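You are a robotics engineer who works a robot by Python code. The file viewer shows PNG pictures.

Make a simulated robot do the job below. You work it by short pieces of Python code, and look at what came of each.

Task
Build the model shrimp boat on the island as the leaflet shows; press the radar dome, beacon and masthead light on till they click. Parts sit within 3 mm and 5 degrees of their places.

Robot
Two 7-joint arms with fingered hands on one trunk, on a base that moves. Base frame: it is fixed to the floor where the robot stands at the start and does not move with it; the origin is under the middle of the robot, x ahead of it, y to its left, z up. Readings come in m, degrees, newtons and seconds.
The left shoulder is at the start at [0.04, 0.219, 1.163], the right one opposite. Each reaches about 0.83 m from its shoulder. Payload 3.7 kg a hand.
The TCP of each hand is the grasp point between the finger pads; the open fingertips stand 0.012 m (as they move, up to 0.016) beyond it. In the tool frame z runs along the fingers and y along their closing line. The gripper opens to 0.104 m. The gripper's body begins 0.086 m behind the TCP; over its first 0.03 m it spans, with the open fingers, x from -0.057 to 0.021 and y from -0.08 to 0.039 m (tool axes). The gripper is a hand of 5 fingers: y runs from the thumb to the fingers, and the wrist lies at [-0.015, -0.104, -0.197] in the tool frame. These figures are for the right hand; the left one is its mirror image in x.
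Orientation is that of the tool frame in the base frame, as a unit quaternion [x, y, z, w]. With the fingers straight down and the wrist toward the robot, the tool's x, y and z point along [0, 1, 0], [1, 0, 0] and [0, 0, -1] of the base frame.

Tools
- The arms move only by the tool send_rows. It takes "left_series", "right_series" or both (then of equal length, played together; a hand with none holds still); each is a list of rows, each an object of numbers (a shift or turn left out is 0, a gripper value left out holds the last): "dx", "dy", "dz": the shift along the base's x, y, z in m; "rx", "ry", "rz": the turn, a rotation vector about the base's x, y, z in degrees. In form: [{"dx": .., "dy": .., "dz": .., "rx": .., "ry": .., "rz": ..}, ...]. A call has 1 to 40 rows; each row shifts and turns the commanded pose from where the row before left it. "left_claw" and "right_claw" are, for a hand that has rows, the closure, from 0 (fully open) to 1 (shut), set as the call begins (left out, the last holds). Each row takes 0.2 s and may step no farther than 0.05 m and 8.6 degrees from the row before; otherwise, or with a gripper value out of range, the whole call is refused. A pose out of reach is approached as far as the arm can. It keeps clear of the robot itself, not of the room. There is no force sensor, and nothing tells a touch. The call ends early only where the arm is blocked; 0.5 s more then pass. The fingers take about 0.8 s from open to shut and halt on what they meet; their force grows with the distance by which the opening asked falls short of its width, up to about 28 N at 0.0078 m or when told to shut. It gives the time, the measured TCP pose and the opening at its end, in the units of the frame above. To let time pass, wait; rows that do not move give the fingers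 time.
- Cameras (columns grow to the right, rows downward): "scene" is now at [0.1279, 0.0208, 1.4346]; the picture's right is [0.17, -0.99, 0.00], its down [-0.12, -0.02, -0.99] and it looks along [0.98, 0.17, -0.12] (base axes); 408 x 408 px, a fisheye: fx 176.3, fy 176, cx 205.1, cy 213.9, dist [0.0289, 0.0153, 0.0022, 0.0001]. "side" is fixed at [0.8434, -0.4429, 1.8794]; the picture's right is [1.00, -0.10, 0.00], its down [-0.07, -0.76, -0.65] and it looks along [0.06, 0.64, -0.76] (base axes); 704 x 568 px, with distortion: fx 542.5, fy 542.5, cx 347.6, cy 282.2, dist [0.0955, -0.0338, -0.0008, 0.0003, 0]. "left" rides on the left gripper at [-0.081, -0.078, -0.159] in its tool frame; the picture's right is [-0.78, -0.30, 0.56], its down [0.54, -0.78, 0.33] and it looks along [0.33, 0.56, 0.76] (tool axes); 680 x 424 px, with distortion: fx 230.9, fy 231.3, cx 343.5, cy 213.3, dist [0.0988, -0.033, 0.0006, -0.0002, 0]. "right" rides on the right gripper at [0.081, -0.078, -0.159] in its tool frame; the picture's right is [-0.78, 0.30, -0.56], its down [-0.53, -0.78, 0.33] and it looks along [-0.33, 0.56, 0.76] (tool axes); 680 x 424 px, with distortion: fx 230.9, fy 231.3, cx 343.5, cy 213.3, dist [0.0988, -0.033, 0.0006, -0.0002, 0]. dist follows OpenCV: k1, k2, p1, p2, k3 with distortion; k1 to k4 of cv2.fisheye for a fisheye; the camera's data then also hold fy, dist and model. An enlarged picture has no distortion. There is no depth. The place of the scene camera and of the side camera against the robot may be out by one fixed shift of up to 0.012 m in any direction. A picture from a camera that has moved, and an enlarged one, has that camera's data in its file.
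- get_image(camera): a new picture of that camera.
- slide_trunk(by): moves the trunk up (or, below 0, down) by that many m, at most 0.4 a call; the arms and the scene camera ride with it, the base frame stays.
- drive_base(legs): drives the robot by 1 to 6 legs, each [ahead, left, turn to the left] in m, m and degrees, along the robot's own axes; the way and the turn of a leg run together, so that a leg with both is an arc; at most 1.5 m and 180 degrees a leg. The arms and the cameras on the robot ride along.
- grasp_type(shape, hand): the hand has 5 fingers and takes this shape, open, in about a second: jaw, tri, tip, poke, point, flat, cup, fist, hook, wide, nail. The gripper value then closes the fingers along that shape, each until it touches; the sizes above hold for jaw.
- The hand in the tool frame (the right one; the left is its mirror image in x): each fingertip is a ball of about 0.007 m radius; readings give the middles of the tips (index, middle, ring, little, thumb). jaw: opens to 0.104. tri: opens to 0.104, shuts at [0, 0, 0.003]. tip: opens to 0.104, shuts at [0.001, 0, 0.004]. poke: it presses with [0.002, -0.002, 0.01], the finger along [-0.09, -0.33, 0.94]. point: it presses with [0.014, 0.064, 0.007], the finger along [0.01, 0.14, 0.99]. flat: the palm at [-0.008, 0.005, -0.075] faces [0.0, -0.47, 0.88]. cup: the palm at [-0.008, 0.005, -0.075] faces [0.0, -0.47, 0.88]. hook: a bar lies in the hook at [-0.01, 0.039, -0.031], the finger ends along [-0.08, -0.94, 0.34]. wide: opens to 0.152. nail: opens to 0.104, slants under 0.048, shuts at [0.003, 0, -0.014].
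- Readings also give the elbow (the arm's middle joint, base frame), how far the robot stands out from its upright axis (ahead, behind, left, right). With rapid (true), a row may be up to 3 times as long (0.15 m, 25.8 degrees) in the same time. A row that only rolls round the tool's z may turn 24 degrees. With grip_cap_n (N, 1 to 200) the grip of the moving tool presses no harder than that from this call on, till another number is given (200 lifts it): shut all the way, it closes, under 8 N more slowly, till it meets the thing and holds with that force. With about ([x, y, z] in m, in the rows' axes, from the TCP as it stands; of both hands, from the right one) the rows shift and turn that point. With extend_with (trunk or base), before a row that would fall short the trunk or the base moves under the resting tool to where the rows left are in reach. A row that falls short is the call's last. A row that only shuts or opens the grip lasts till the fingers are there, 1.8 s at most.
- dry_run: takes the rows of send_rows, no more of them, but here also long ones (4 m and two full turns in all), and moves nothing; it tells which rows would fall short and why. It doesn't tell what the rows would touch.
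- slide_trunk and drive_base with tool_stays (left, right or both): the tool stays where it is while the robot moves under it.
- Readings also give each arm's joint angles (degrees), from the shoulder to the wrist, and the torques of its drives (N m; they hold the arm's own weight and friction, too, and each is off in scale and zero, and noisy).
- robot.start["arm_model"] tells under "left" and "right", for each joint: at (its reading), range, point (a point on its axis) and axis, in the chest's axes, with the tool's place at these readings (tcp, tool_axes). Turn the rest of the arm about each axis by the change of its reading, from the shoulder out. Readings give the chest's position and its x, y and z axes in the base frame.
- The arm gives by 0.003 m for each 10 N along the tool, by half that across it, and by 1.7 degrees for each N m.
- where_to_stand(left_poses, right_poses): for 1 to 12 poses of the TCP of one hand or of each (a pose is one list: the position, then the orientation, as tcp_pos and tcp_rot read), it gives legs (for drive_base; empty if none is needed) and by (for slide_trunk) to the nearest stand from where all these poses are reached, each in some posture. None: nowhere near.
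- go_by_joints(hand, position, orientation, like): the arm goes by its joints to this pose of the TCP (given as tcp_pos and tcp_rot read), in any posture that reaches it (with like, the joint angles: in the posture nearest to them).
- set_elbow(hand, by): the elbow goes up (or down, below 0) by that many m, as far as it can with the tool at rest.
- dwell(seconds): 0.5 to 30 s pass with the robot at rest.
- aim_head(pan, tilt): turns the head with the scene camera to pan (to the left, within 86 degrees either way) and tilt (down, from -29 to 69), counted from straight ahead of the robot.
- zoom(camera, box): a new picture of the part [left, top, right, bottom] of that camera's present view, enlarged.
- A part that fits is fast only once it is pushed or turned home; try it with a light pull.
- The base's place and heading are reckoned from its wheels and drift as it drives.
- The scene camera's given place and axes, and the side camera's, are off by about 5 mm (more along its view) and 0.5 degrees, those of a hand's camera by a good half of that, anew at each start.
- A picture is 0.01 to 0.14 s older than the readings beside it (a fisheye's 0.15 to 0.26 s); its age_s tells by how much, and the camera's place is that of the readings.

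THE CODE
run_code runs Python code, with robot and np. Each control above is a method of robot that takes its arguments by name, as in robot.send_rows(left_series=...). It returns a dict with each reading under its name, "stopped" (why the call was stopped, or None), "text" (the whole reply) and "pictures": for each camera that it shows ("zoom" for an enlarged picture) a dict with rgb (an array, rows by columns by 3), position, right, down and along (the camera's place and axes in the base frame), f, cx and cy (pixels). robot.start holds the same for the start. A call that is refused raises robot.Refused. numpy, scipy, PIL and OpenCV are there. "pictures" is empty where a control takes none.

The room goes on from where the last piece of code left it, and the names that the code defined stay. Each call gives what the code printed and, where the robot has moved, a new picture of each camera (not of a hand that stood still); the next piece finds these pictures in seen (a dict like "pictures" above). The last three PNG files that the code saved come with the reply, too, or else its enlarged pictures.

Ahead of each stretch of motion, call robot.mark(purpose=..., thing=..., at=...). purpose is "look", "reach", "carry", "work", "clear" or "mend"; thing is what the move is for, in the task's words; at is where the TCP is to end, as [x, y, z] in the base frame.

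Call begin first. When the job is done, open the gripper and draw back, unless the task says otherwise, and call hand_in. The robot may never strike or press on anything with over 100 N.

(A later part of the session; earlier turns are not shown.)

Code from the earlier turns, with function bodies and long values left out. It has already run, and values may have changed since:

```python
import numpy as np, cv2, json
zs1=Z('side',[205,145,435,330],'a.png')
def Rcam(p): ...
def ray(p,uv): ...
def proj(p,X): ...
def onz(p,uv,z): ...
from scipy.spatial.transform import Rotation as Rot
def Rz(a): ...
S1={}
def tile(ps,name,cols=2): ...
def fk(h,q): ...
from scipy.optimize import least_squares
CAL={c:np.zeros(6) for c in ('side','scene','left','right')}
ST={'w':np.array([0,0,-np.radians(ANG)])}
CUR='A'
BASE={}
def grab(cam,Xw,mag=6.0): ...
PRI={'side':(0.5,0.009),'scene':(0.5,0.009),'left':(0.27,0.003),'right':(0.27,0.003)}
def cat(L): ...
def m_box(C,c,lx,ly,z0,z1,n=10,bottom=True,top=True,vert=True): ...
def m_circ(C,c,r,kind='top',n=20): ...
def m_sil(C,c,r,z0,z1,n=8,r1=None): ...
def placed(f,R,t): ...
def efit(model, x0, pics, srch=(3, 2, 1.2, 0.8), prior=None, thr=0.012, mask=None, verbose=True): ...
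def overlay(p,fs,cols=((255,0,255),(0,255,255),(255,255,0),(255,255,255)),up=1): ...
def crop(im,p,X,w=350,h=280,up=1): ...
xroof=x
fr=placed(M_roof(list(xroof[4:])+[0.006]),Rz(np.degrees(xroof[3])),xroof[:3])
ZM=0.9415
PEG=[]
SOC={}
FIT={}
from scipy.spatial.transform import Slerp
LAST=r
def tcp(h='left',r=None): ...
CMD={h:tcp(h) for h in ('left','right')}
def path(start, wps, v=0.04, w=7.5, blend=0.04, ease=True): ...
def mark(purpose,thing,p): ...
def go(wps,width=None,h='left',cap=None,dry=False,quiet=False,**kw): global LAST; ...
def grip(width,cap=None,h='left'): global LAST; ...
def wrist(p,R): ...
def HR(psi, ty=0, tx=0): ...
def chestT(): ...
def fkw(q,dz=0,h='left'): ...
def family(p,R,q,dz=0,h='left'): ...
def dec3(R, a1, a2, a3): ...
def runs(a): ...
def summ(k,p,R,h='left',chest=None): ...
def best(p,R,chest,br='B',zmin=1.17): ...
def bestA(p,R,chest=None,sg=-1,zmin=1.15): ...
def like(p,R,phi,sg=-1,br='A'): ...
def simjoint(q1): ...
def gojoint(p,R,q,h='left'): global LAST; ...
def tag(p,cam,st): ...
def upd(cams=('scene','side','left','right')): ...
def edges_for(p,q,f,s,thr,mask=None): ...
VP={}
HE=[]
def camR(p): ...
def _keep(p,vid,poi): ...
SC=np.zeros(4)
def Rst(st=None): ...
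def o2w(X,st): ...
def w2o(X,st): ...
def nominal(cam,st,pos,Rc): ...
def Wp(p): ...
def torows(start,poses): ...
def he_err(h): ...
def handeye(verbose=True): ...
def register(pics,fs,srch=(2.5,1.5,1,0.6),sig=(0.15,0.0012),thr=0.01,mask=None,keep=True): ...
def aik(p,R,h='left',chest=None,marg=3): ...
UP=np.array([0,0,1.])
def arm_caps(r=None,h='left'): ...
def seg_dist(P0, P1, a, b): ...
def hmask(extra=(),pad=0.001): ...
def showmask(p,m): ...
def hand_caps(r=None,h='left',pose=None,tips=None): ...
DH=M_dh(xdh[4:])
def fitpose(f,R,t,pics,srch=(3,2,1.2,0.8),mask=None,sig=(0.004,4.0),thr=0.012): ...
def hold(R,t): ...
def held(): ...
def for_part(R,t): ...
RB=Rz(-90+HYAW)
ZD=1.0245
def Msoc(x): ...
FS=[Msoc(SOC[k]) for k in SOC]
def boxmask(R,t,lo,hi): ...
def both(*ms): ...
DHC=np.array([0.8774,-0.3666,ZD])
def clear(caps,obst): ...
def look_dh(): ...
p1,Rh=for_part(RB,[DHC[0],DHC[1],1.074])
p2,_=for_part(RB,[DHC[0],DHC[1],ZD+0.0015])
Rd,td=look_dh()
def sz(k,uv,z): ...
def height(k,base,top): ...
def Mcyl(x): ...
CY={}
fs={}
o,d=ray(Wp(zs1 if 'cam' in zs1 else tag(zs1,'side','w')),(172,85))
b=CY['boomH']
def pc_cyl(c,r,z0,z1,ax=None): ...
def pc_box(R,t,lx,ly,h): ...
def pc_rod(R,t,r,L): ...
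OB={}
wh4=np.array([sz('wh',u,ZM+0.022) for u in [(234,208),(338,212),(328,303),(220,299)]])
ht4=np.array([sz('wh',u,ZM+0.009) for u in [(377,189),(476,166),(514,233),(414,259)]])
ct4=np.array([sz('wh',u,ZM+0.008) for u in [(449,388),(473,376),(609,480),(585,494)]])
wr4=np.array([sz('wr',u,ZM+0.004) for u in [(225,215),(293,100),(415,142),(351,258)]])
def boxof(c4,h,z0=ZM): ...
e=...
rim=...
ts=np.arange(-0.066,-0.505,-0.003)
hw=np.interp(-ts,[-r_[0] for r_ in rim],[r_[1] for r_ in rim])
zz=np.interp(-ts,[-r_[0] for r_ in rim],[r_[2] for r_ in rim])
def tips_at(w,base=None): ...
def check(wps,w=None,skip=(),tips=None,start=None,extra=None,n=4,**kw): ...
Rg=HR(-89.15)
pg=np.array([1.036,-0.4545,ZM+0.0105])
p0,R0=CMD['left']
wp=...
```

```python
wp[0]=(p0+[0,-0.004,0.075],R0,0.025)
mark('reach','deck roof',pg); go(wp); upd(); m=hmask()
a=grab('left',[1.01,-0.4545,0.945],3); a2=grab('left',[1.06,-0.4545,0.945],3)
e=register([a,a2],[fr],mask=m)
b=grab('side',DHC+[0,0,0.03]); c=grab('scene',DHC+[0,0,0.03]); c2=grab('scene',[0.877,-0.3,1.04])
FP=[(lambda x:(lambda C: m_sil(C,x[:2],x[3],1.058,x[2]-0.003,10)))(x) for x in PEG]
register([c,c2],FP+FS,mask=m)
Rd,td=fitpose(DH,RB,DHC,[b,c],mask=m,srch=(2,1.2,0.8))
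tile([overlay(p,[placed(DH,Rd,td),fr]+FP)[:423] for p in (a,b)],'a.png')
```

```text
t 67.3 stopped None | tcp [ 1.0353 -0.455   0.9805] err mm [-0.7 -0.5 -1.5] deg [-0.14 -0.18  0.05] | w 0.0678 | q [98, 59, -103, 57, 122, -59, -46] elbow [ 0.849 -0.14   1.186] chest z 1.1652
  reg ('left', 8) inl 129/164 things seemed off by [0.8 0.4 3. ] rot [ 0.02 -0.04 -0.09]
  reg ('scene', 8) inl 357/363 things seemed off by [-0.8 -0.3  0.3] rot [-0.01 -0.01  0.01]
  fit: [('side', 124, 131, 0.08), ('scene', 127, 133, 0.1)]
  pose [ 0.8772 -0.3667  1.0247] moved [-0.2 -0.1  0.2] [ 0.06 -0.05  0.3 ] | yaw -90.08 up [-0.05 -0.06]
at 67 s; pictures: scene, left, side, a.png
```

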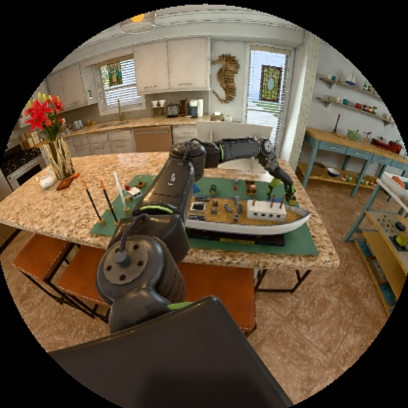

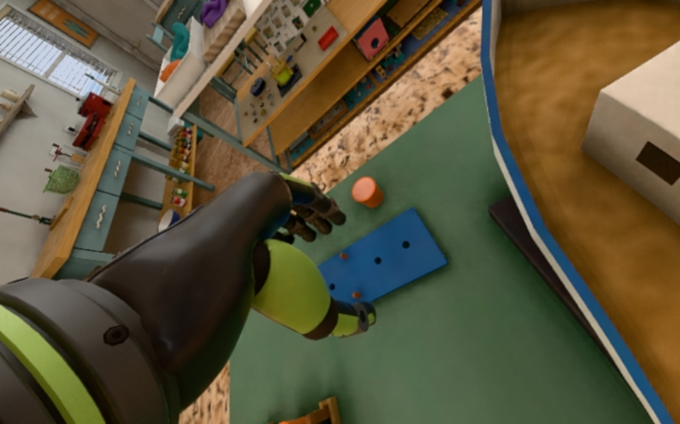

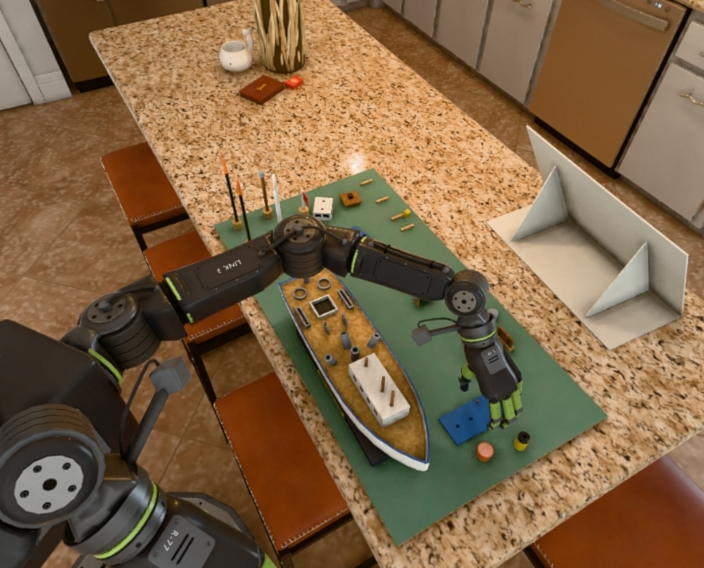

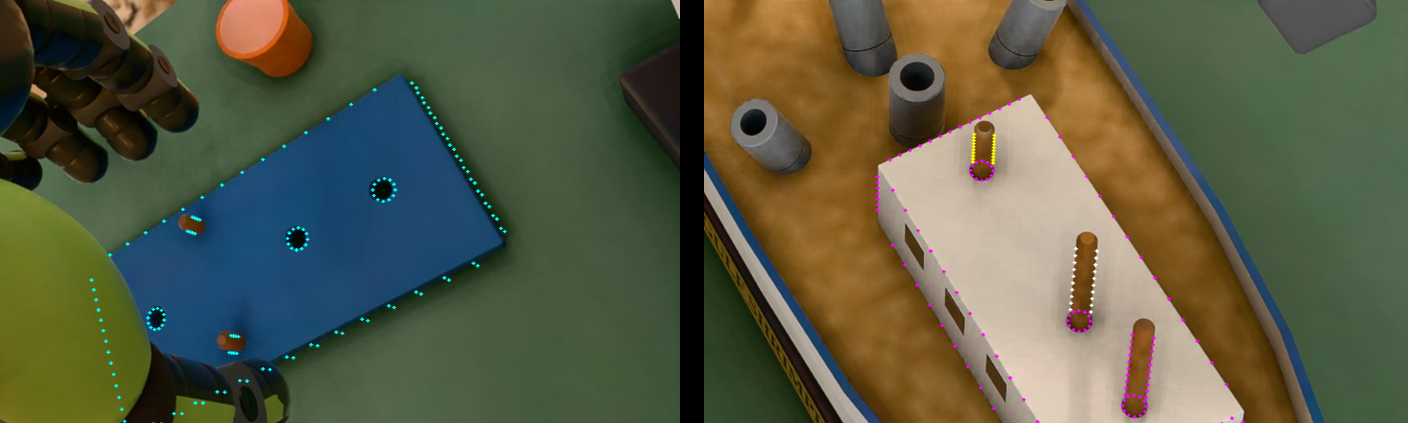

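```python
dr=xroof[4:]
def ROOF(C):
    L=[m_box(C,(0,0),dr[0],dr[1],0,dr[2],14,vert=False,bottom=False)]+[m_circ(C,(x,0,dr[2]),dr[6],'hole',14) for x in dr[3:6]]
    for s in (1,-1): L.append(m_sil(C,(dr[7],s*dr[8]),dr[9],dr[2]+0.001,dr[2]+0.007,4))
    return cat(L)
Rr0=Rz(np.degrees(xroof[3])); fr=placed(ROOF,Rr0,xroof[:3]); fdh=placed(DH,Rd,td); DHP=(Rd,td); OB['dh']=pc_box(Rd,td,0.116,0.0513,0.031)
a3=grab('left',[0.9,-0.41,1.045],3)
e=register([a,a2,a3],[fr,fdh],mask=m,srch=(1.5,1,0.6,0.4))
handeye(6)
tile([overlay(p,[fr,fdh])[:423] for p in (a,a3)],'a.png')
def true_tcp(vid=None):
    # the hand's pose in the map, from the registered hand camera
    p=BASE['left']; pos,Rc=nominal('left',p['st'],p['position'],camR(p)); P,R=VP[p['vid']]; t,Rt=tcp(); D=R@Rc.T; return P+D@(t-pos),D@Rt
def rep2():
    t,Rt=true_tcp(); print('  true tcp',t,'minus cmd',(1000*(t-CMD['left'][0])).round(1),np.degrees(Rot.from_matrix(Rt@CMD['left'][1].T).as_rotvec()).round(2)); return t-CMD['left'][0]
rep2()
```

```text
reg ('left', 8) inl 98/132 things seemed off by [0.5 0.5 3.3] rot [ 0.16  0.19 -0.09]
scale 0.9861 dz 6.2 tilt [0.04 0.07] left [0.35 0.03 0.08] [-2.6 -1.9  2.3] scene [-0.04 -0.05  0.13] [-6.1  2.4  7.9]
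   ('left', 6) [-0.4  0.   0.3] [-0.02 -0.01 -0.07]
   ('scene', 6) [-0.1 -0.   0. ] [-0.01  0.01 -0.01]
   ('left', 7) [-0.6  0.3 -0.8] [-0.09  0.02 -0.13]
   ('scene', 7) [-0.3 -0.3  0.1] [-0.03 -0.   -0.03]
   ('scene', 8) [-0.3 -0.1 -0.1] [-0.   -0.01 -0.01]
   ('left', 8) [-0.   0.2  2.5] [ 0.14  0.15 -0.02]
  true tcp [ 1.0346 -0.4535  0.9777] minus cmd [-0.8 -0.6 -3.9] [-0.27 -0.32  0.07]
at 67 s; pictures: a.png
```

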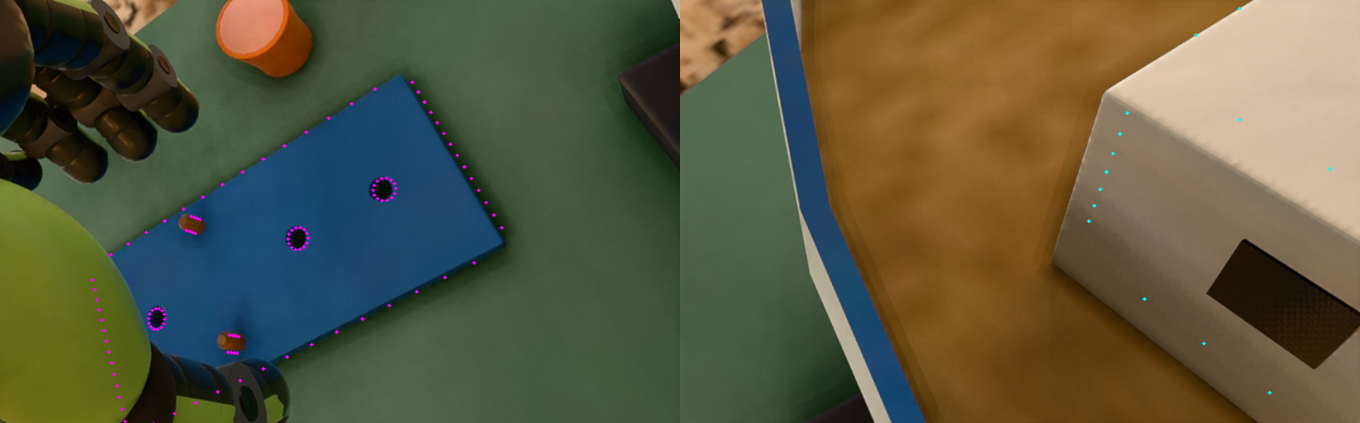

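```python
def gimg(p,sig):
    k='g%.1f'%sig
    if k not in p:
        im=cv2.GaussianBlur(np.sqrt(p['rgb'].astype(np.float32)/255),(0,0),sig); p[k]=(cv2.Sobel(im,-1,1,0)/8*sig,cv2.Sobel(im,-1,0,1)/8*sig)
    return p[k]
def coarse(pics,f,rng_=0.004,step=0.0006,mask=None,sig=0.003,axes=(1,1,1)):
    # best shift of the model
    g=np.arange(-rng_,rng_+1e-9,step); O=np.stack(np.meshgrid(*[g if a else [0.] for a in axes]),-1).reshape(-1,3); S=np.zeros(len(O)); N=0
    for p in pics:
        q=Wp(p); P,T,v=f(q['position']); Rq=Rcam(q); cc=(P-q['position'])@Rq.T; v=v&(cc[:,2]>0.02)
        uv=np.atleast_2d(proj(q,P)); h,w=p['rgb'].shape[:2]; v=v&(uv[:,0]>3)&(uv[:,0]<w-4)&(uv[:,1]>3)&(uv[:,1]<h-4)
        if mask: v=v&mask(p,q,P,uv)
        if not v.any(): continue
        t2=(np.atleast_2d(proj(q,P+1e-4*T))-uv)[v]; t2/=np.linalg.norm(t2,axis=1)[:,None]+1e-12
        gx,gy=gimg(p,float(np.clip(round(0.45*step*q['f']/cc[v,2].mean()*2)/2,1,4)))
        C=cc[v][None]+(O@Rq.T)[:,None]; U=np.clip(np.rint(q['f']*C[...,0]/C[...,2]+q['cx']).astype(int),0,w-1); V=np.clip(np.rint(q['f']*C[...,1]/C[...,2]+q['cy']).astype(int),0,h-1)
        gn=np.linalg.norm(-gx[V,U]*t2[None,:,1,None]+gy[V,U]*t2[None,:,0,None],axis=2); gt=np.linalg.norm(gx[V,U]*t2[None,:,0,None]+gy[V,U]*t2[None,:,1,None],axis=2)
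        S+=np.minimum(np.maximum(gn-gt,0),0.05).sum(1); N+=v.sum()
    if N==0: return np.zeros(3)
    S=S/S.max()-0.03*(O**2).sum(1)/sig**2; return O[S.argmax()]
def register(pics,fs,srch=(0.9,0.6,0.4),sig=(0.15,0.0012),thr=0.012,mask=None,keep=True,rng_=0.004):
    p0=pics[0]; vid=p0['vid']; f=lambda C: cat([g(C) for g in fs]); pos0,R0=nominal(p0['cam'],p0['st'],p0['position'],camR(p0)); x=np.zeros(6)
    def setx(x): VP[vid]=(pos0+R0@x[3:],R0@Rot.from_rotvec(x[:3]).as_matrix())
    setx(x); x[3:]=-R0.T@coarse(pics,f,rng_,max(0.0006,rng_/8),mask,sig=rng_*0.75); setx(x)
    for s in srch:
        D=[(p,edges_for(p,Wp(p),f,s,thr,mask)) for p in pics]; D=[(p,d) for p,d in D if d is not None and len(d[0])]
        if not D: print('  reg: nothing seen'); return
        def res(x,split=False):
            setx(x); o=np.concatenate([((np.atleast_2d(proj(Wp(p),P))-e)*nn).sum(1)*m/max(0.15,0.6*m) for p,(P,e,nn,m) in D])
            return o if split else np.r_[o,2*x[:3]/np.radians(sig[0]),2*x[3:]/sig[1]]
        x=least_squares(res,x,x_scale=0.001,loss='cauchy',f_scale=max(1,s)).x; o=res(x,True)
    P=np.concatenate([d[0] for p,d in D]).mean(0); h=dict(cam=p0['cam'],st=p0['st'],vid=vid,pos=np.array(p0['position']),R=camR(p0),poi=P)
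    HE[:]=[k for k in HE if k['vid']!=vid]
    if keep: HE.append(h)
    e,w=he_err(h); print('  reg',vid,'inl %d/%d'%((np.abs(o)<2).sum(),len(o)),'things seemed off by',(1000*e).round(1),'rot',np.degrees(w).round(2)); return e
e=register([a,a2,a3],[fr,fdh],mask=m)
handeye(3); rep2()
tile([overlay(p,[fr,fdh])[:423] for p in (a,a3)],'a.png')
```

```text
reg ('left', 8) inl 153/153 things seemed off by [ 1.7 -1.6 -0.6] rot [ 0.19 -0.18  0.12]
scale 0.9836 dz 8.7 tilt [0.05 0.12] left [0.32 0.01 0.03] [-0.6 -1.4  2.4] scene [ 0.   -0.1   0.08] [-6.2  5.4  7.3]
   ('scene', 7) [-0.3 -0.3  0.1] [-0.03  0.   -0.03]
   ('scene', 8) [-0.3 -0.1 -0.1] [-0.   -0.   -0.01]
   ('left', 8) [ 0.8 -0.7  0.1] [ 0.18 -0.13  0.1 ]
  true tcp [ 1.0342 -0.4526  0.9824] minus cmd [-1.4  0.3 -1.6] [-0.32 -0.04 -0.05]
at 67 s; pictures: a.png
```

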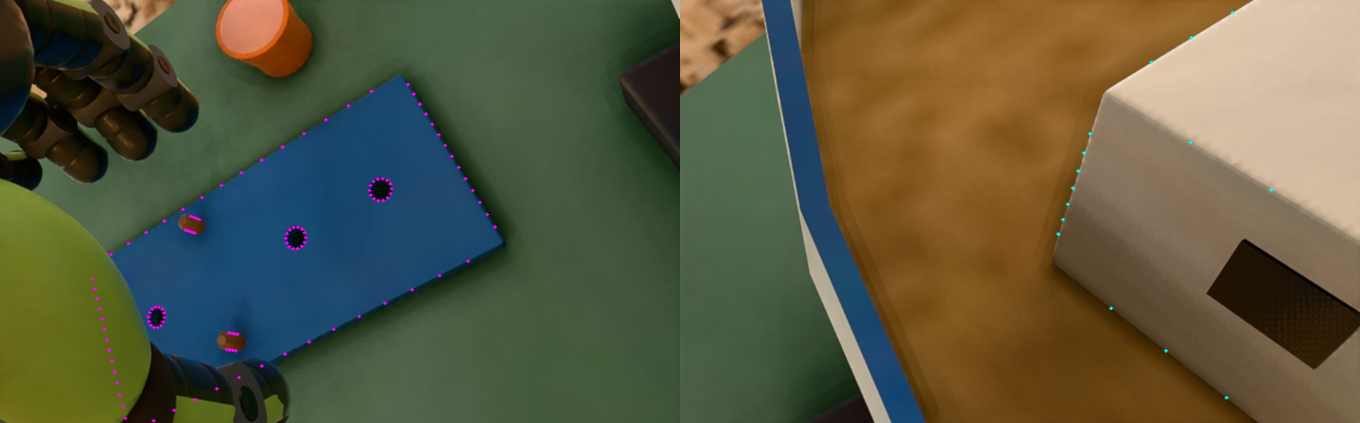

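```python
def m_ball(C,c,r,zdir,n=28,lim=0.25):
    d=(c-C); D=np.linalg.norm(d); d=d/D; u=np.cross(d,[0.3,0.5,0.8]); u/=np.linalg.norm(u); v=np.cross(d,u); a=np.linspace(0,2*np.pi,n,endpoint=False)
    N=np.cos(a)[:,None]*u+np.sin(a)[:,None]*v; return c-d*r*r/D+r*np.sqrt(1-(r/D)**2)*N,-np.sin(a)[:,None]*u+np.cos(a)[:,None]*v,N@zdir>lim
def ftips(pose,r_=0.007,idx=(0,1,2,4)):
    T=np.array(LAST['left_fingertips']); return lambda C: cat([m_ball(C,pose[0]+(1+SC[0])*pose[1]@T[i],r_,pose[1][:,2],lim=-0.3) for i in idx])
tt=true_tcp(); T=np.array(LAST['left_fingertips']); print(T)
a4=grab('left',tt[0]+tt[1]@T[1],6); a5=grab('left',tt[0]+tt[1]@T[4],6); b=grab('side',tt[0]); c=grab('scene',tt[0])
f=ftips(tt); tile([overlay(a4,[f]),overlay(a5,[f]),crop(overlay(b,[f],up=2),b,tt[0]+tt[1]@T[1],680,423,2),crop(overlay(c,[f],up=3),c,tt[0],680,423,3)],'a.png')
```

```text
[[-0.0064  0.0395  0.0043]
 [ 0.0106  0.0404  0.004 ]
 [ 0.0278  0.0406  0.0006]
 [ 0.0429  0.0413 -0.0114]
 [ 0.0002 -0.0411  0.0028]]
at 67 s; pictures: a.png
```

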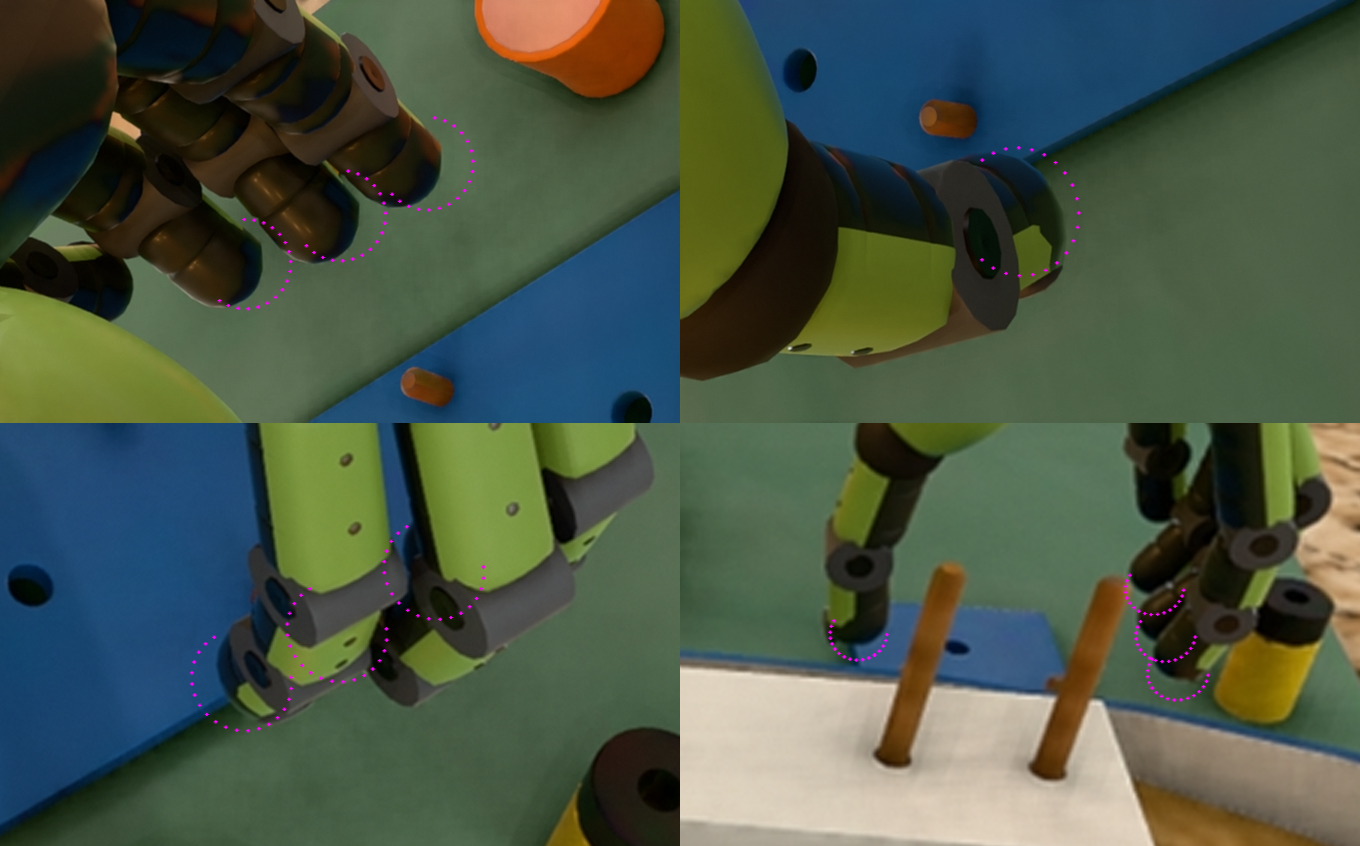

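```python
def force(r1,r0):
    q=np.radians(r1['left_joint angles']); P,R,pts,axs=fk('left',q); J=np.cross(axs,P-pts); dt=np.array(r1['left_joint torques'])-np.array(r0['left_joint torques'])
    F=-chestT()[1]@np.linalg.lstsq(J,dt,rcond=None)[0]; print('  dtorque',dt.round(2),'force on hand ~',F.round(1)); return F
r0=LAST
pg=np.array([1.037,-0.4548,ZM+0.0085])
go([(pg+0.008*UP,Rg,0.01),(pg,Rg,0.003)],width=0.071); force(LAST,r0); upd(); m=hmask()
a=grab('left',[1.01,-0.4545,0.945],3); a2=grab('left',[1.05,-0.4545,0.945],3); a3=grab('left',[0.9,-0.41,1.045],3)
register([a,a2,a3],[fr,fdh],mask=m); rep2(); print(LAST['left_fingertips'])
tt=true_tcp(); T=np.array(LAST['left_fingertips']); f=ftips(tt)
a4=grab('left',tt[0]+tt[1]@T[1],6); a5=grab('left',tt[0]+tt[1]@T[4],6); b=grab('side',tt[0]); d=grab('right',tt[0])
tile([overlay(a4,[f,fr]),overlay(a5,[f,fr]),crop(overlay(b,[f],up=2),b,tt[0]+tt[1]@T[1],680,423,2),d],'a.png')
```

```text
t 69.0 stopped None | tcp [ 1.0368 -0.4551  0.9509] err mm [-0.2 -0.3  0.9] deg [-0.1  -0.09  0.11] | w 0.0714 | q [96, 58, -106, 56, 126, -55, -49] elbow [ 0.852 -0.144  1.18 ] chest z 1.1628
  dtorque [-0.03  1.43 -0.42  0.17 -0.12  0.07 -0.04] force on hand ~ [ 0.7 -2.7 -0.9]
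  reg ('left', 9) inl 144/144 things seemed off by [0.2 0.  0.9] rot [ 0.07 -0.07  0.07]
  true tcp [ 1.0366 -0.4552  0.9499] minus cmd [-0.4 -0.4 -0.1] [-0.17 -0.02  0.04]
[[-0.0064, 0.0419, 0.0032], [0.0114, 0.0422, 0.0045], [0.0271, 0.0429, 0.0009], [0.0426, 0.0455, -0.0125], [-0.0003, -0.0431, 0.003]]
at 69 s; pictures: scene, left, side, a.png
```

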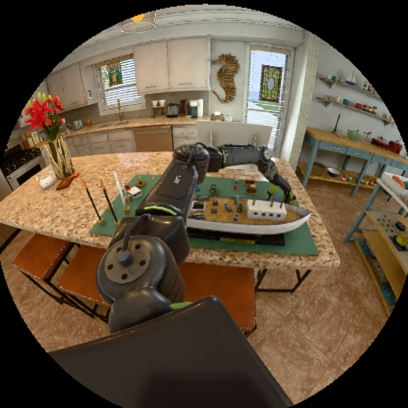

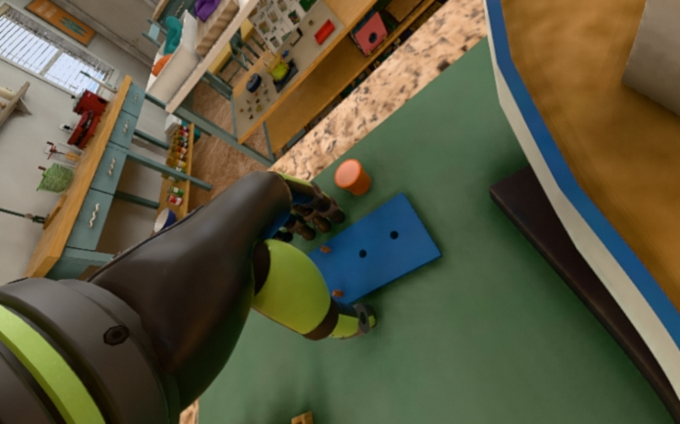

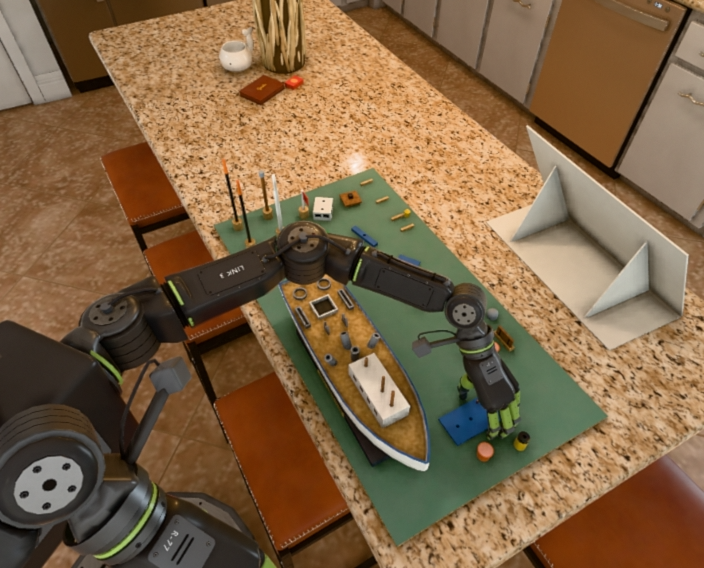

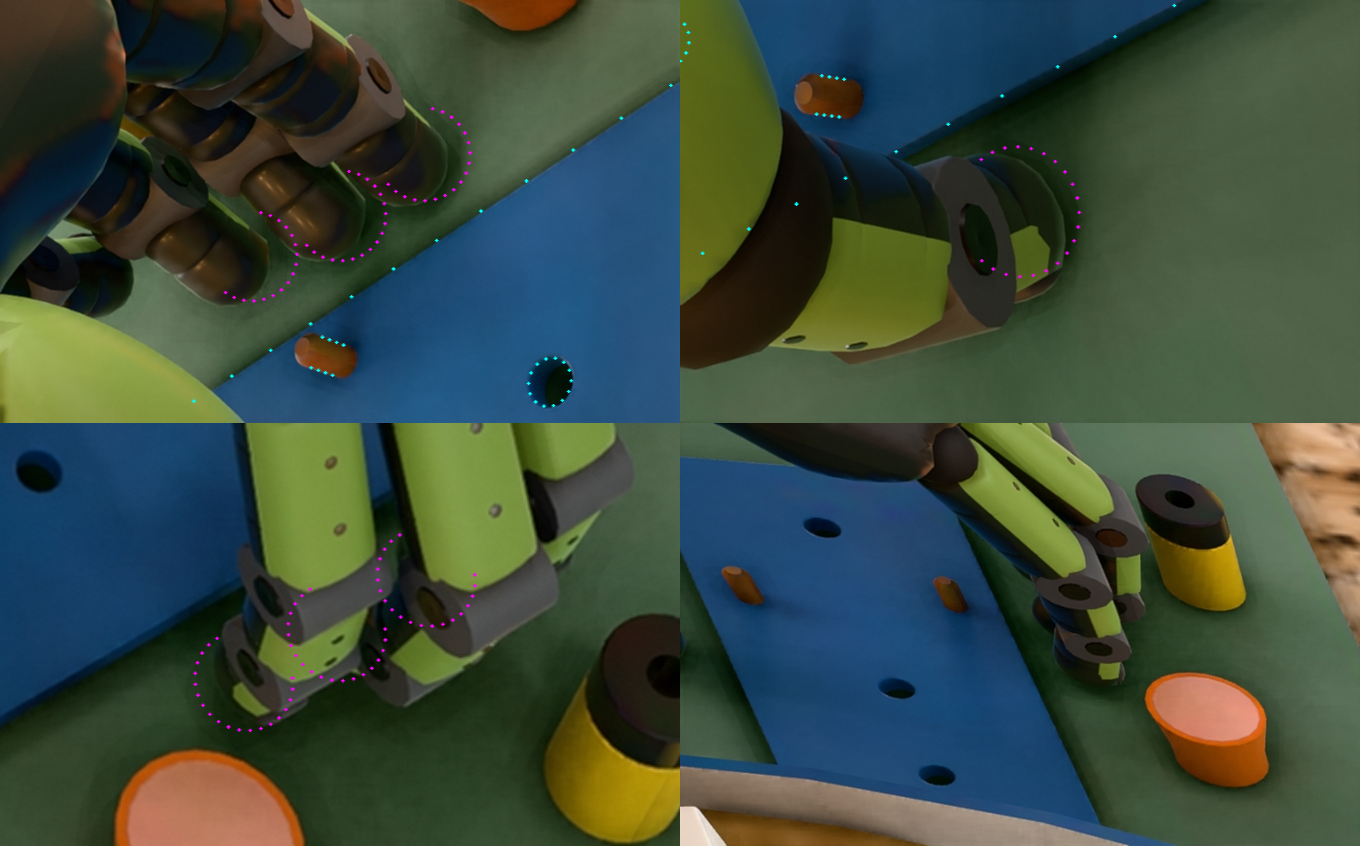

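```python
register([d],[fr],mask=m,keep=True)
c=grab('scene',tt[0]); register([c,grab('scene',[0.877,-0.33,1.05])],FP+FS+[fdh],mask=m)
def Mt(x):
    def f(C):
        cam_is_left=np.linalg.norm(C-Wp(a4)['position'])<1e-3; L=[]
        for i in (0,1,2,4):
            P,Tn,v=m_ball(C,tt[0]+(1+SC[0])*tt[1]@T[i]+x[:3],x[3],tt[1]@(np.array([0,-0.5,0.85]) if i<4 else np.array([0,0.2,1])),lim=0.25); L.append((P,Tn,v&(cam_is_left or i==0)))
        return cat(L)
    return f
x=efit(Mt,[0.001,0,0.004,0.0068],[a4,a5,b,d],srch=(1.2,0.8,0.5),thr=0.006,prior=[0.005,0.005,0.005,0.0005]); print(x)
f=Mt(x); tile([overlay(a4,[f,fr]),overlay(a5,[f,fr]),crop(overlay(b,[f],up=2),b,tt[0]+tt[1]@T[1],680,423,2),crop(overlay(d,[f,fr],up=2),d,tt[0]+tt[1]@T[1],680,423,2)],'a.png')
```

```text
reg ('right', 9) inl 85/87 things seemed off by [ 1.3  0.9 -0.5] rot [ 0.02  0.01 -0.03]
  reg ('scene', 9) inl 523/541 things seemed off by [ 0.  -0.2 -0.1] rot [-0.02 -0.07  0.01]
  fit: [('left', 21, 30, 0.15), ('left', 6, 8, 0.05), ('side', 5, 7, 0.13), ('right', 9, 11, 0.24)]
[0.0009 0.0001 0.0031 0.0064]
at 69 s; pictures: a.png
```

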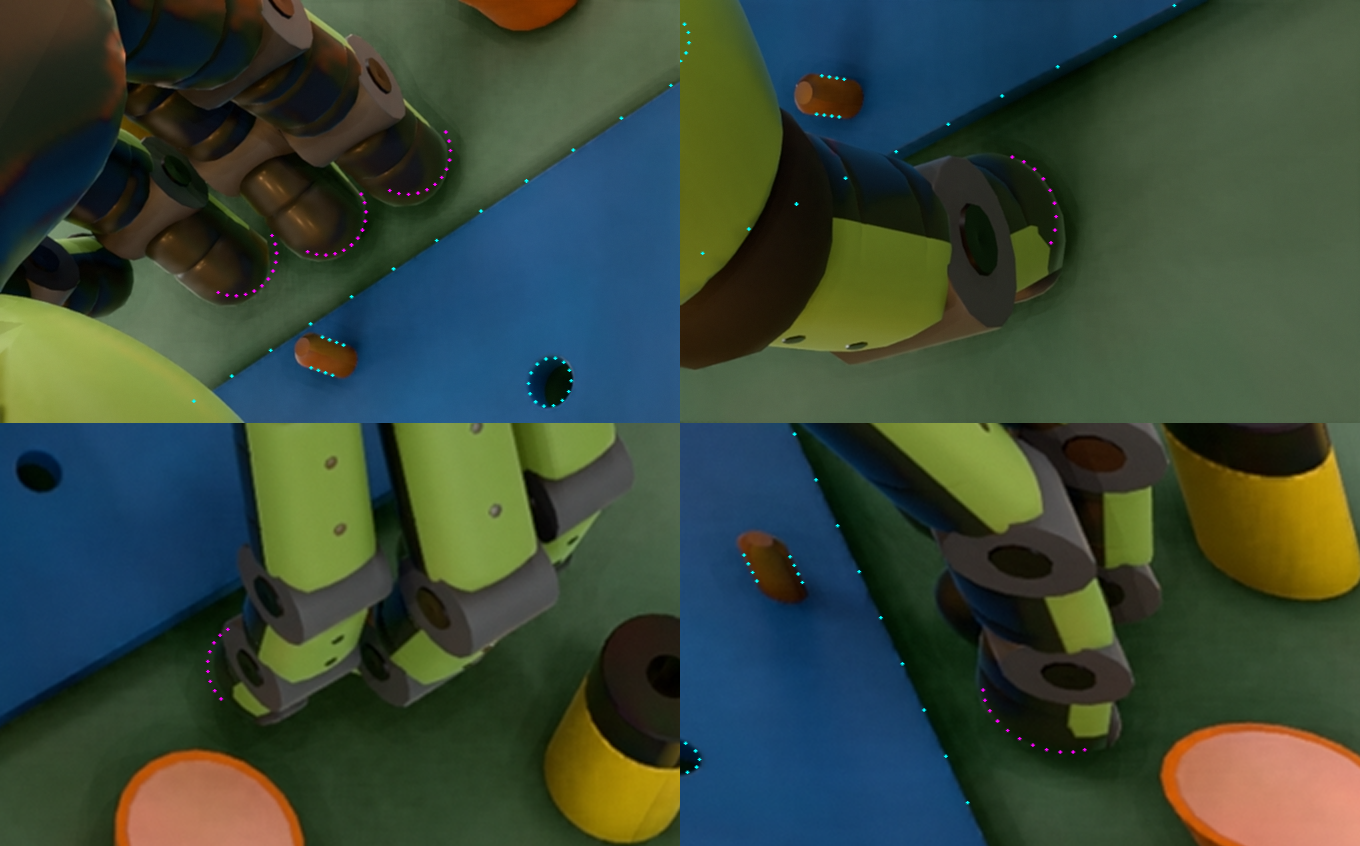

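```python
TIPOBS=[(BASE['left']['vid'],np.array(LAST['left_tcp_pos']),tt[0]+x[:3])]
def handeye(verbose=True):
    keep={h:(w2o(CMD[h][0],CUR),Rst().T@CMD[h][1]) for h in CMD}
    cams=('left','right','scene'); sts=sorted({h['st'] for h in HE}); hv={h['vid']:h for h in HE}
    def res(x):
        SC[:]=x[:4]
        for i,c in enumerate(cams): CAL[c]=x[4+6*i:10+6*i].copy()
        for i,s in enumerate(sts): ST[s]=x[22+3*i:25+3*i].copy()
        o=[SC[:1]/0.02,SC[2:]/np.radians(0.3)]
        for h in HE: e,w=he_err(h); k=h.get('k',1 if h['cam']=='left' else 0.5); o+=[k*e/0.0008,k*w/np.radians(0.15)]
        for vid,to,tw in TIPOBS:
            h=hv[vid]; pos,Rc=nominal('left',h['st'],h['pos'],h['R']); P,R=VP[vid]; o.append((P+R@Rc.T@(o2w(to,h['st'])-pos)-tw)/0.0004)
        for c in cams: o+=[CAL[c][:3]/np.radians(PRI[c][0]),CAL[c][3:]/PRI[c][1]]
        return np.concatenate(o)
    x=least_squares(res,np.concatenate([SC]+[CAL[c] for c in cams]+[ST[s] for s in sts]),x_scale=0.001,loss='soft_l1',f_scale=2).x; res(x)
    for h in CMD: CMD[h]=(o2w(keep[h][0],CUR),Rst()@keep[h][1])
    if verbose:
        print('scale %.4f dz %.1f tilt'%(1+SC[0],1000*SC[1]),np.degrees(SC[2:]).round(2),'left',np.degrees(CAL['left'][:3]).round(2),(1000*CAL['left'][3:]).round(1))
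        if verbose>1:
            for h in [h for h in HE if h['cam']=='left'][-int(verbose):]: e,w=he_err(h); print('  ',h['vid'],(1000*e).round(1),np.degrees(w).round(2))
handeye(9); e=rep2(); t_true=true_tcp()[0]
r0=LAST; p0,R0=CMD['left']
go([(p0+[-0.001,0,-0.0024],R0,0.002)]); force(LAST,r0)
grip(0.051,cap=8); force(LAST,r0); upd(); m=hmask()
a=grab('left',[1.01,-0.4545,0.945],3); a2=grab('left',[1.05,-0.4545,0.945],4); a3=grab('left',[0.9,-0.41,1.045],3); b=grab('side',[1.03,-0.4545,0.945]); d=grab('right',[1.05,-0.4545,0.945])
register([a3],[fdh],mask=m,keep=False,rng_=0.002)
R1,t1=fitpose(ROOF,Rr0,xroof[:3],[a,a2,b],mask=m,srch=(2,1.2,0.8),sig=(0.003,1.5))
tile([overlay(p,[placed(ROOF,R1,t1)])[:423] for p in (a2,d)],'a.png')
```

```text
scale 0.9836 dz 11.4 tilt [0.04 0.12] left [0.36 0.02 0.06] [ 1.6 -0.6  4.1]
   ('left', 1) [ 0.9 -0.5 -1.6] [0.01 0.04 0.02]
   ('left', 0) [-0.9 -0.5  0.1] [-0.02 -0.03  0.02]
   ('left', 2) [-0.5  0.4 -0. ] [-0.02 -0.1   0.09]
   ('left', 4) [ 1.4 -0.8  0.4] [-0.05 -0.06 -0.08]
   ('left', 5) [-0.2  0.8 -0.1] [-0.03  0.06  0.04]
   ('left', 6) [-0.   0.5  0.3] [-0.03  0.02 -0.12]
   ('left', 7) [-0.3  0.7 -0.6] [-0.09  0.04 -0.17]
   ('left', 8) [ 0.2 -0.7  0. ] [ 0.17 -0.12  0.09]
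   ('left', 9) [-0.4  0.   0.9] [ 0.06 -0.06  0.06]
  true tcp [ 1.0374 -0.4553  0.9526] minus cmd [ 0.2 -0.3 -0.1] [-0.16 -0.03  0.05]
t 69.7 stopped None | tcp [ 1.0366 -0.4557  0.9531] err mm [ 0.4 -0.7  2.8] deg [-0.34 -0.17  0.11] | w 0.0714 | q [96, 58, -106, 56, 126, -55, -49] elbow [ 0.848 -0.142  1.184] chest z 1.1629
  dtorque [-1.81 -0.91 -1.69 -0.14 -0.25 -0.53  0.03] force on hand ~ [-0.3  1.3  4.4]
t 70.4 stopped None | tcp [ 1.0362 -0.4552  0.9528] err mm [ 0.  -0.3  2.5] deg [-0.21 -0.07  0.11] | w 0.0595 | q [96, 58, -106, 56, 126, -55, -49] elbow [ 0.848 -0.142  1.184] chest z 1.1623
tips [[-0.0053, 0.0361, 0.0037], [0.0103, 0.0348, 0.0039], [0.0283, 0.0336, 0.0014], [0.0428, 0.0361, -0.0123], [0.0012, -0.0377, 0.0022]]
  dtorque [-1.9  -0.11 -1.97  0.53 -0.32 -0.36  0.06] force on hand ~ [ 0.9 -0.4  3.8]
  reg ('left', 10) inl 9/9 things seemed off by [-0.7  0.9  0.8] rot [ 0.01  0.01 -0.01]
  fit: [('left', 63, 63, 0.06), ('left', 45, 47, 0.07), ('side', 61, 61, 0.1)]
  pose [ 1.0379 -0.4541  0.941 ] moved [-0.   0.1 -0.6] [ 0.32  0.2  -0.  ] | yaw -179.15 up [ 0.2  -0.32]
at 70 s; pictures: scene, left, side, a.png
```

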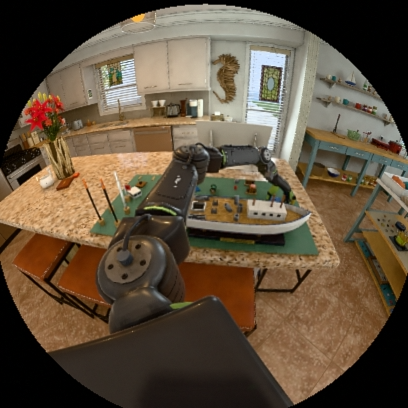

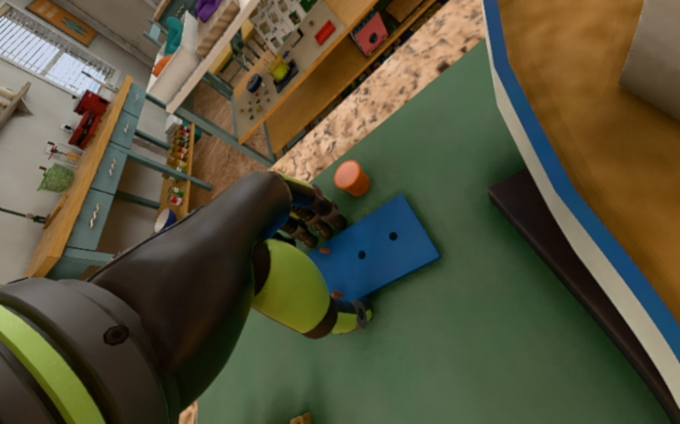

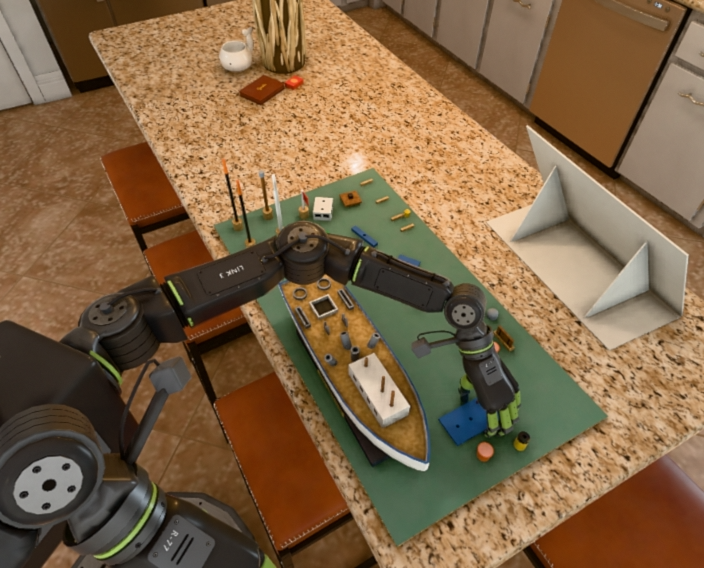

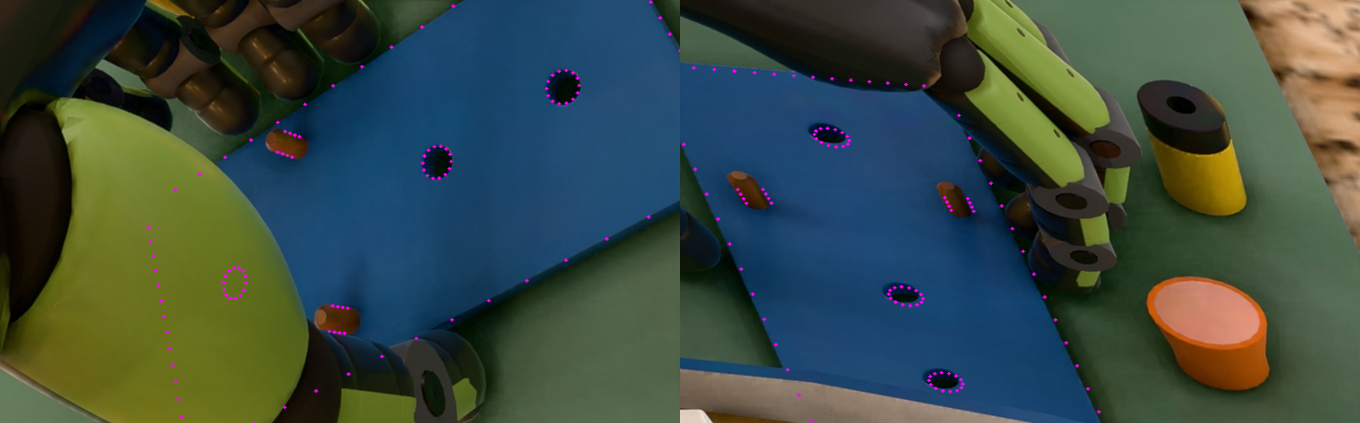

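```python
p0,R0=CMD['left']
go([(p0+[0,0,0.001],R0,0.0004)],width=0.048,cap=14); force(LAST,r0); print(LAST['left_fingertips']); upd(); m=hmask()
a=grab('left',[1.01,-0.4545,0.945],3); a2=grab('left',[1.05,-0.4545,0.945],4); a3=grab('left',[0.9,-0.41,1.045],3); b=grab('side',[1.03,-0.4545,0.945]); d=grab('right',[1.05,-0.4545,0.945])
register([a3],[fdh],mask=m,keep=False,rng_=0.002)
R1,t1=fitpose(ROOF,Rr0,xroof[:3],[a,a2,b],mask=m,srch=(2,1.2,0.8),sig=(0.003,1.5))
tile([overlay(p,[placed(ROOF,R1,t1)])[:423] for p in (a2,d)],'a.png')
```

```text
t 71.6 stopped None | tcp [ 1.0359 -0.4549  0.953 ] err mm [-0.3  0.1  1.7] deg [-0.1  -0.09  0.11] | w 0.0511 | q [96, 58, -106, 56, 126, -55, -49] elbow [ 0.848 -0.146  1.185] chest z 1.1623
  dtorque [-1.2  -0.84 -1.23 -0.04 -0.2  -0.18  0.09] force on hand ~ [-0.6  1.6  3.4]
[[-0.005, 0.0322, 0.0031], [0.0109, 0.0323, 0.0039], [0.0273, 0.0279, 0.0011], [0.0433, 0.0295, -0.0118], [0.0013, -0.0352, 0.0036]]
  reg ('left', 11) inl 9/9 things seemed off by [-1.   0.5 -0.3] rot [ 0.    0.01 -0.01]
  fit: [('left', 59, 61, 0.11), ('left', 44, 46, 0.11), ('side', 46, 60, 0.21)]
  pose [ 1.0382 -0.4532  0.9418] moved [0.3 1.  0.3] [-0.18 -0.91  0.51] | yaw -178.64 up [-0.91  0.17]
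at 72 s; pictures: scene, left, side, a.png
```

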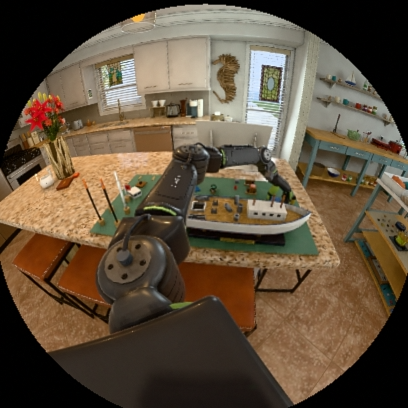

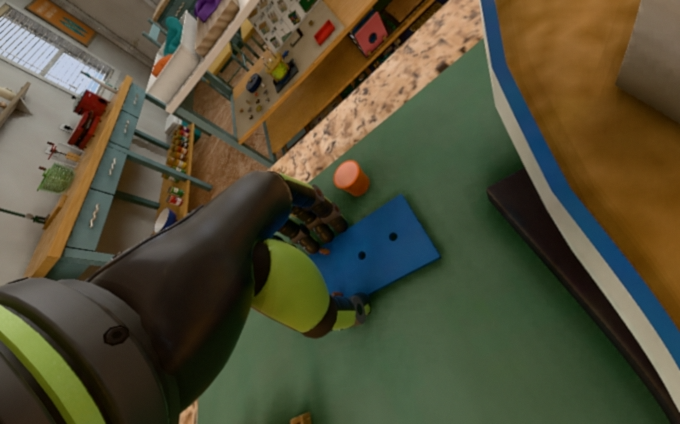

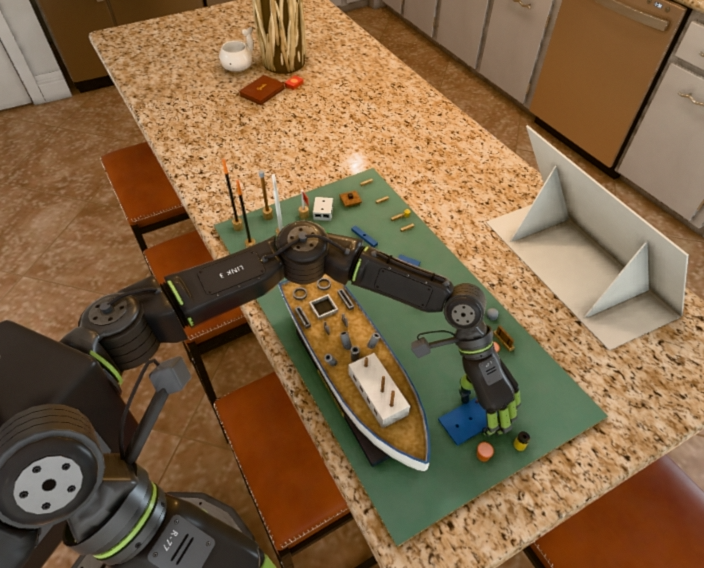

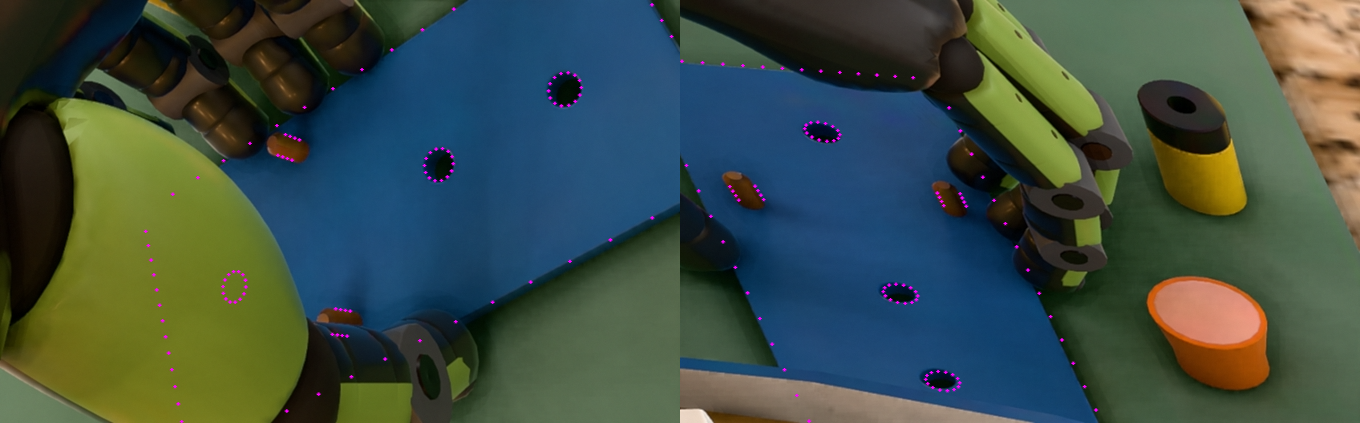

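```python
p0,R0=CMD['left']; hold(R1,t1-[0,0,0.0017])
mark('carry','deck roof',for_part(RB,DHC+[0,0,0.031])[0])
go([(p0+0.008*UP,R0,0.004),(p0+0.04*UP,R0,0.012)]); print(LAST['left_fingertips']); upd(); m=hmask()
R1,t1=held()
a=grab('left',t1+[-0.03,0,0],3); a2=grab('left',t1+[0.01,0,0],4); b=grab('side',t1); d=grab('right',t1)
tile([overlay(p,[placed(ROOF,R1,t1)])[:423] for p in (a,d)],'a.png')
```

```text
t 73.3 stopped None | tcp [ 1.0363 -0.4551  0.9906] err mm [ 0.1 -0.1 -0.7] deg [ 0.03  0.01 -0.01] | w 0.0465 | q [100, 58, -105, 56, 123, -59, -46] elbow [ 0.849 -0.138  1.195] chest z 1.1621
[[-0.0063, 0.0312, 0.003], [0.0111, 0.0307, 0.0041], [0.0278, 0.0307, 0.0009], [0.043, 0.0334, -0.0115], [-0.0002, -0.0327, 0.0036]]
at 73 s; pictures: scene, left, side, a.png
```

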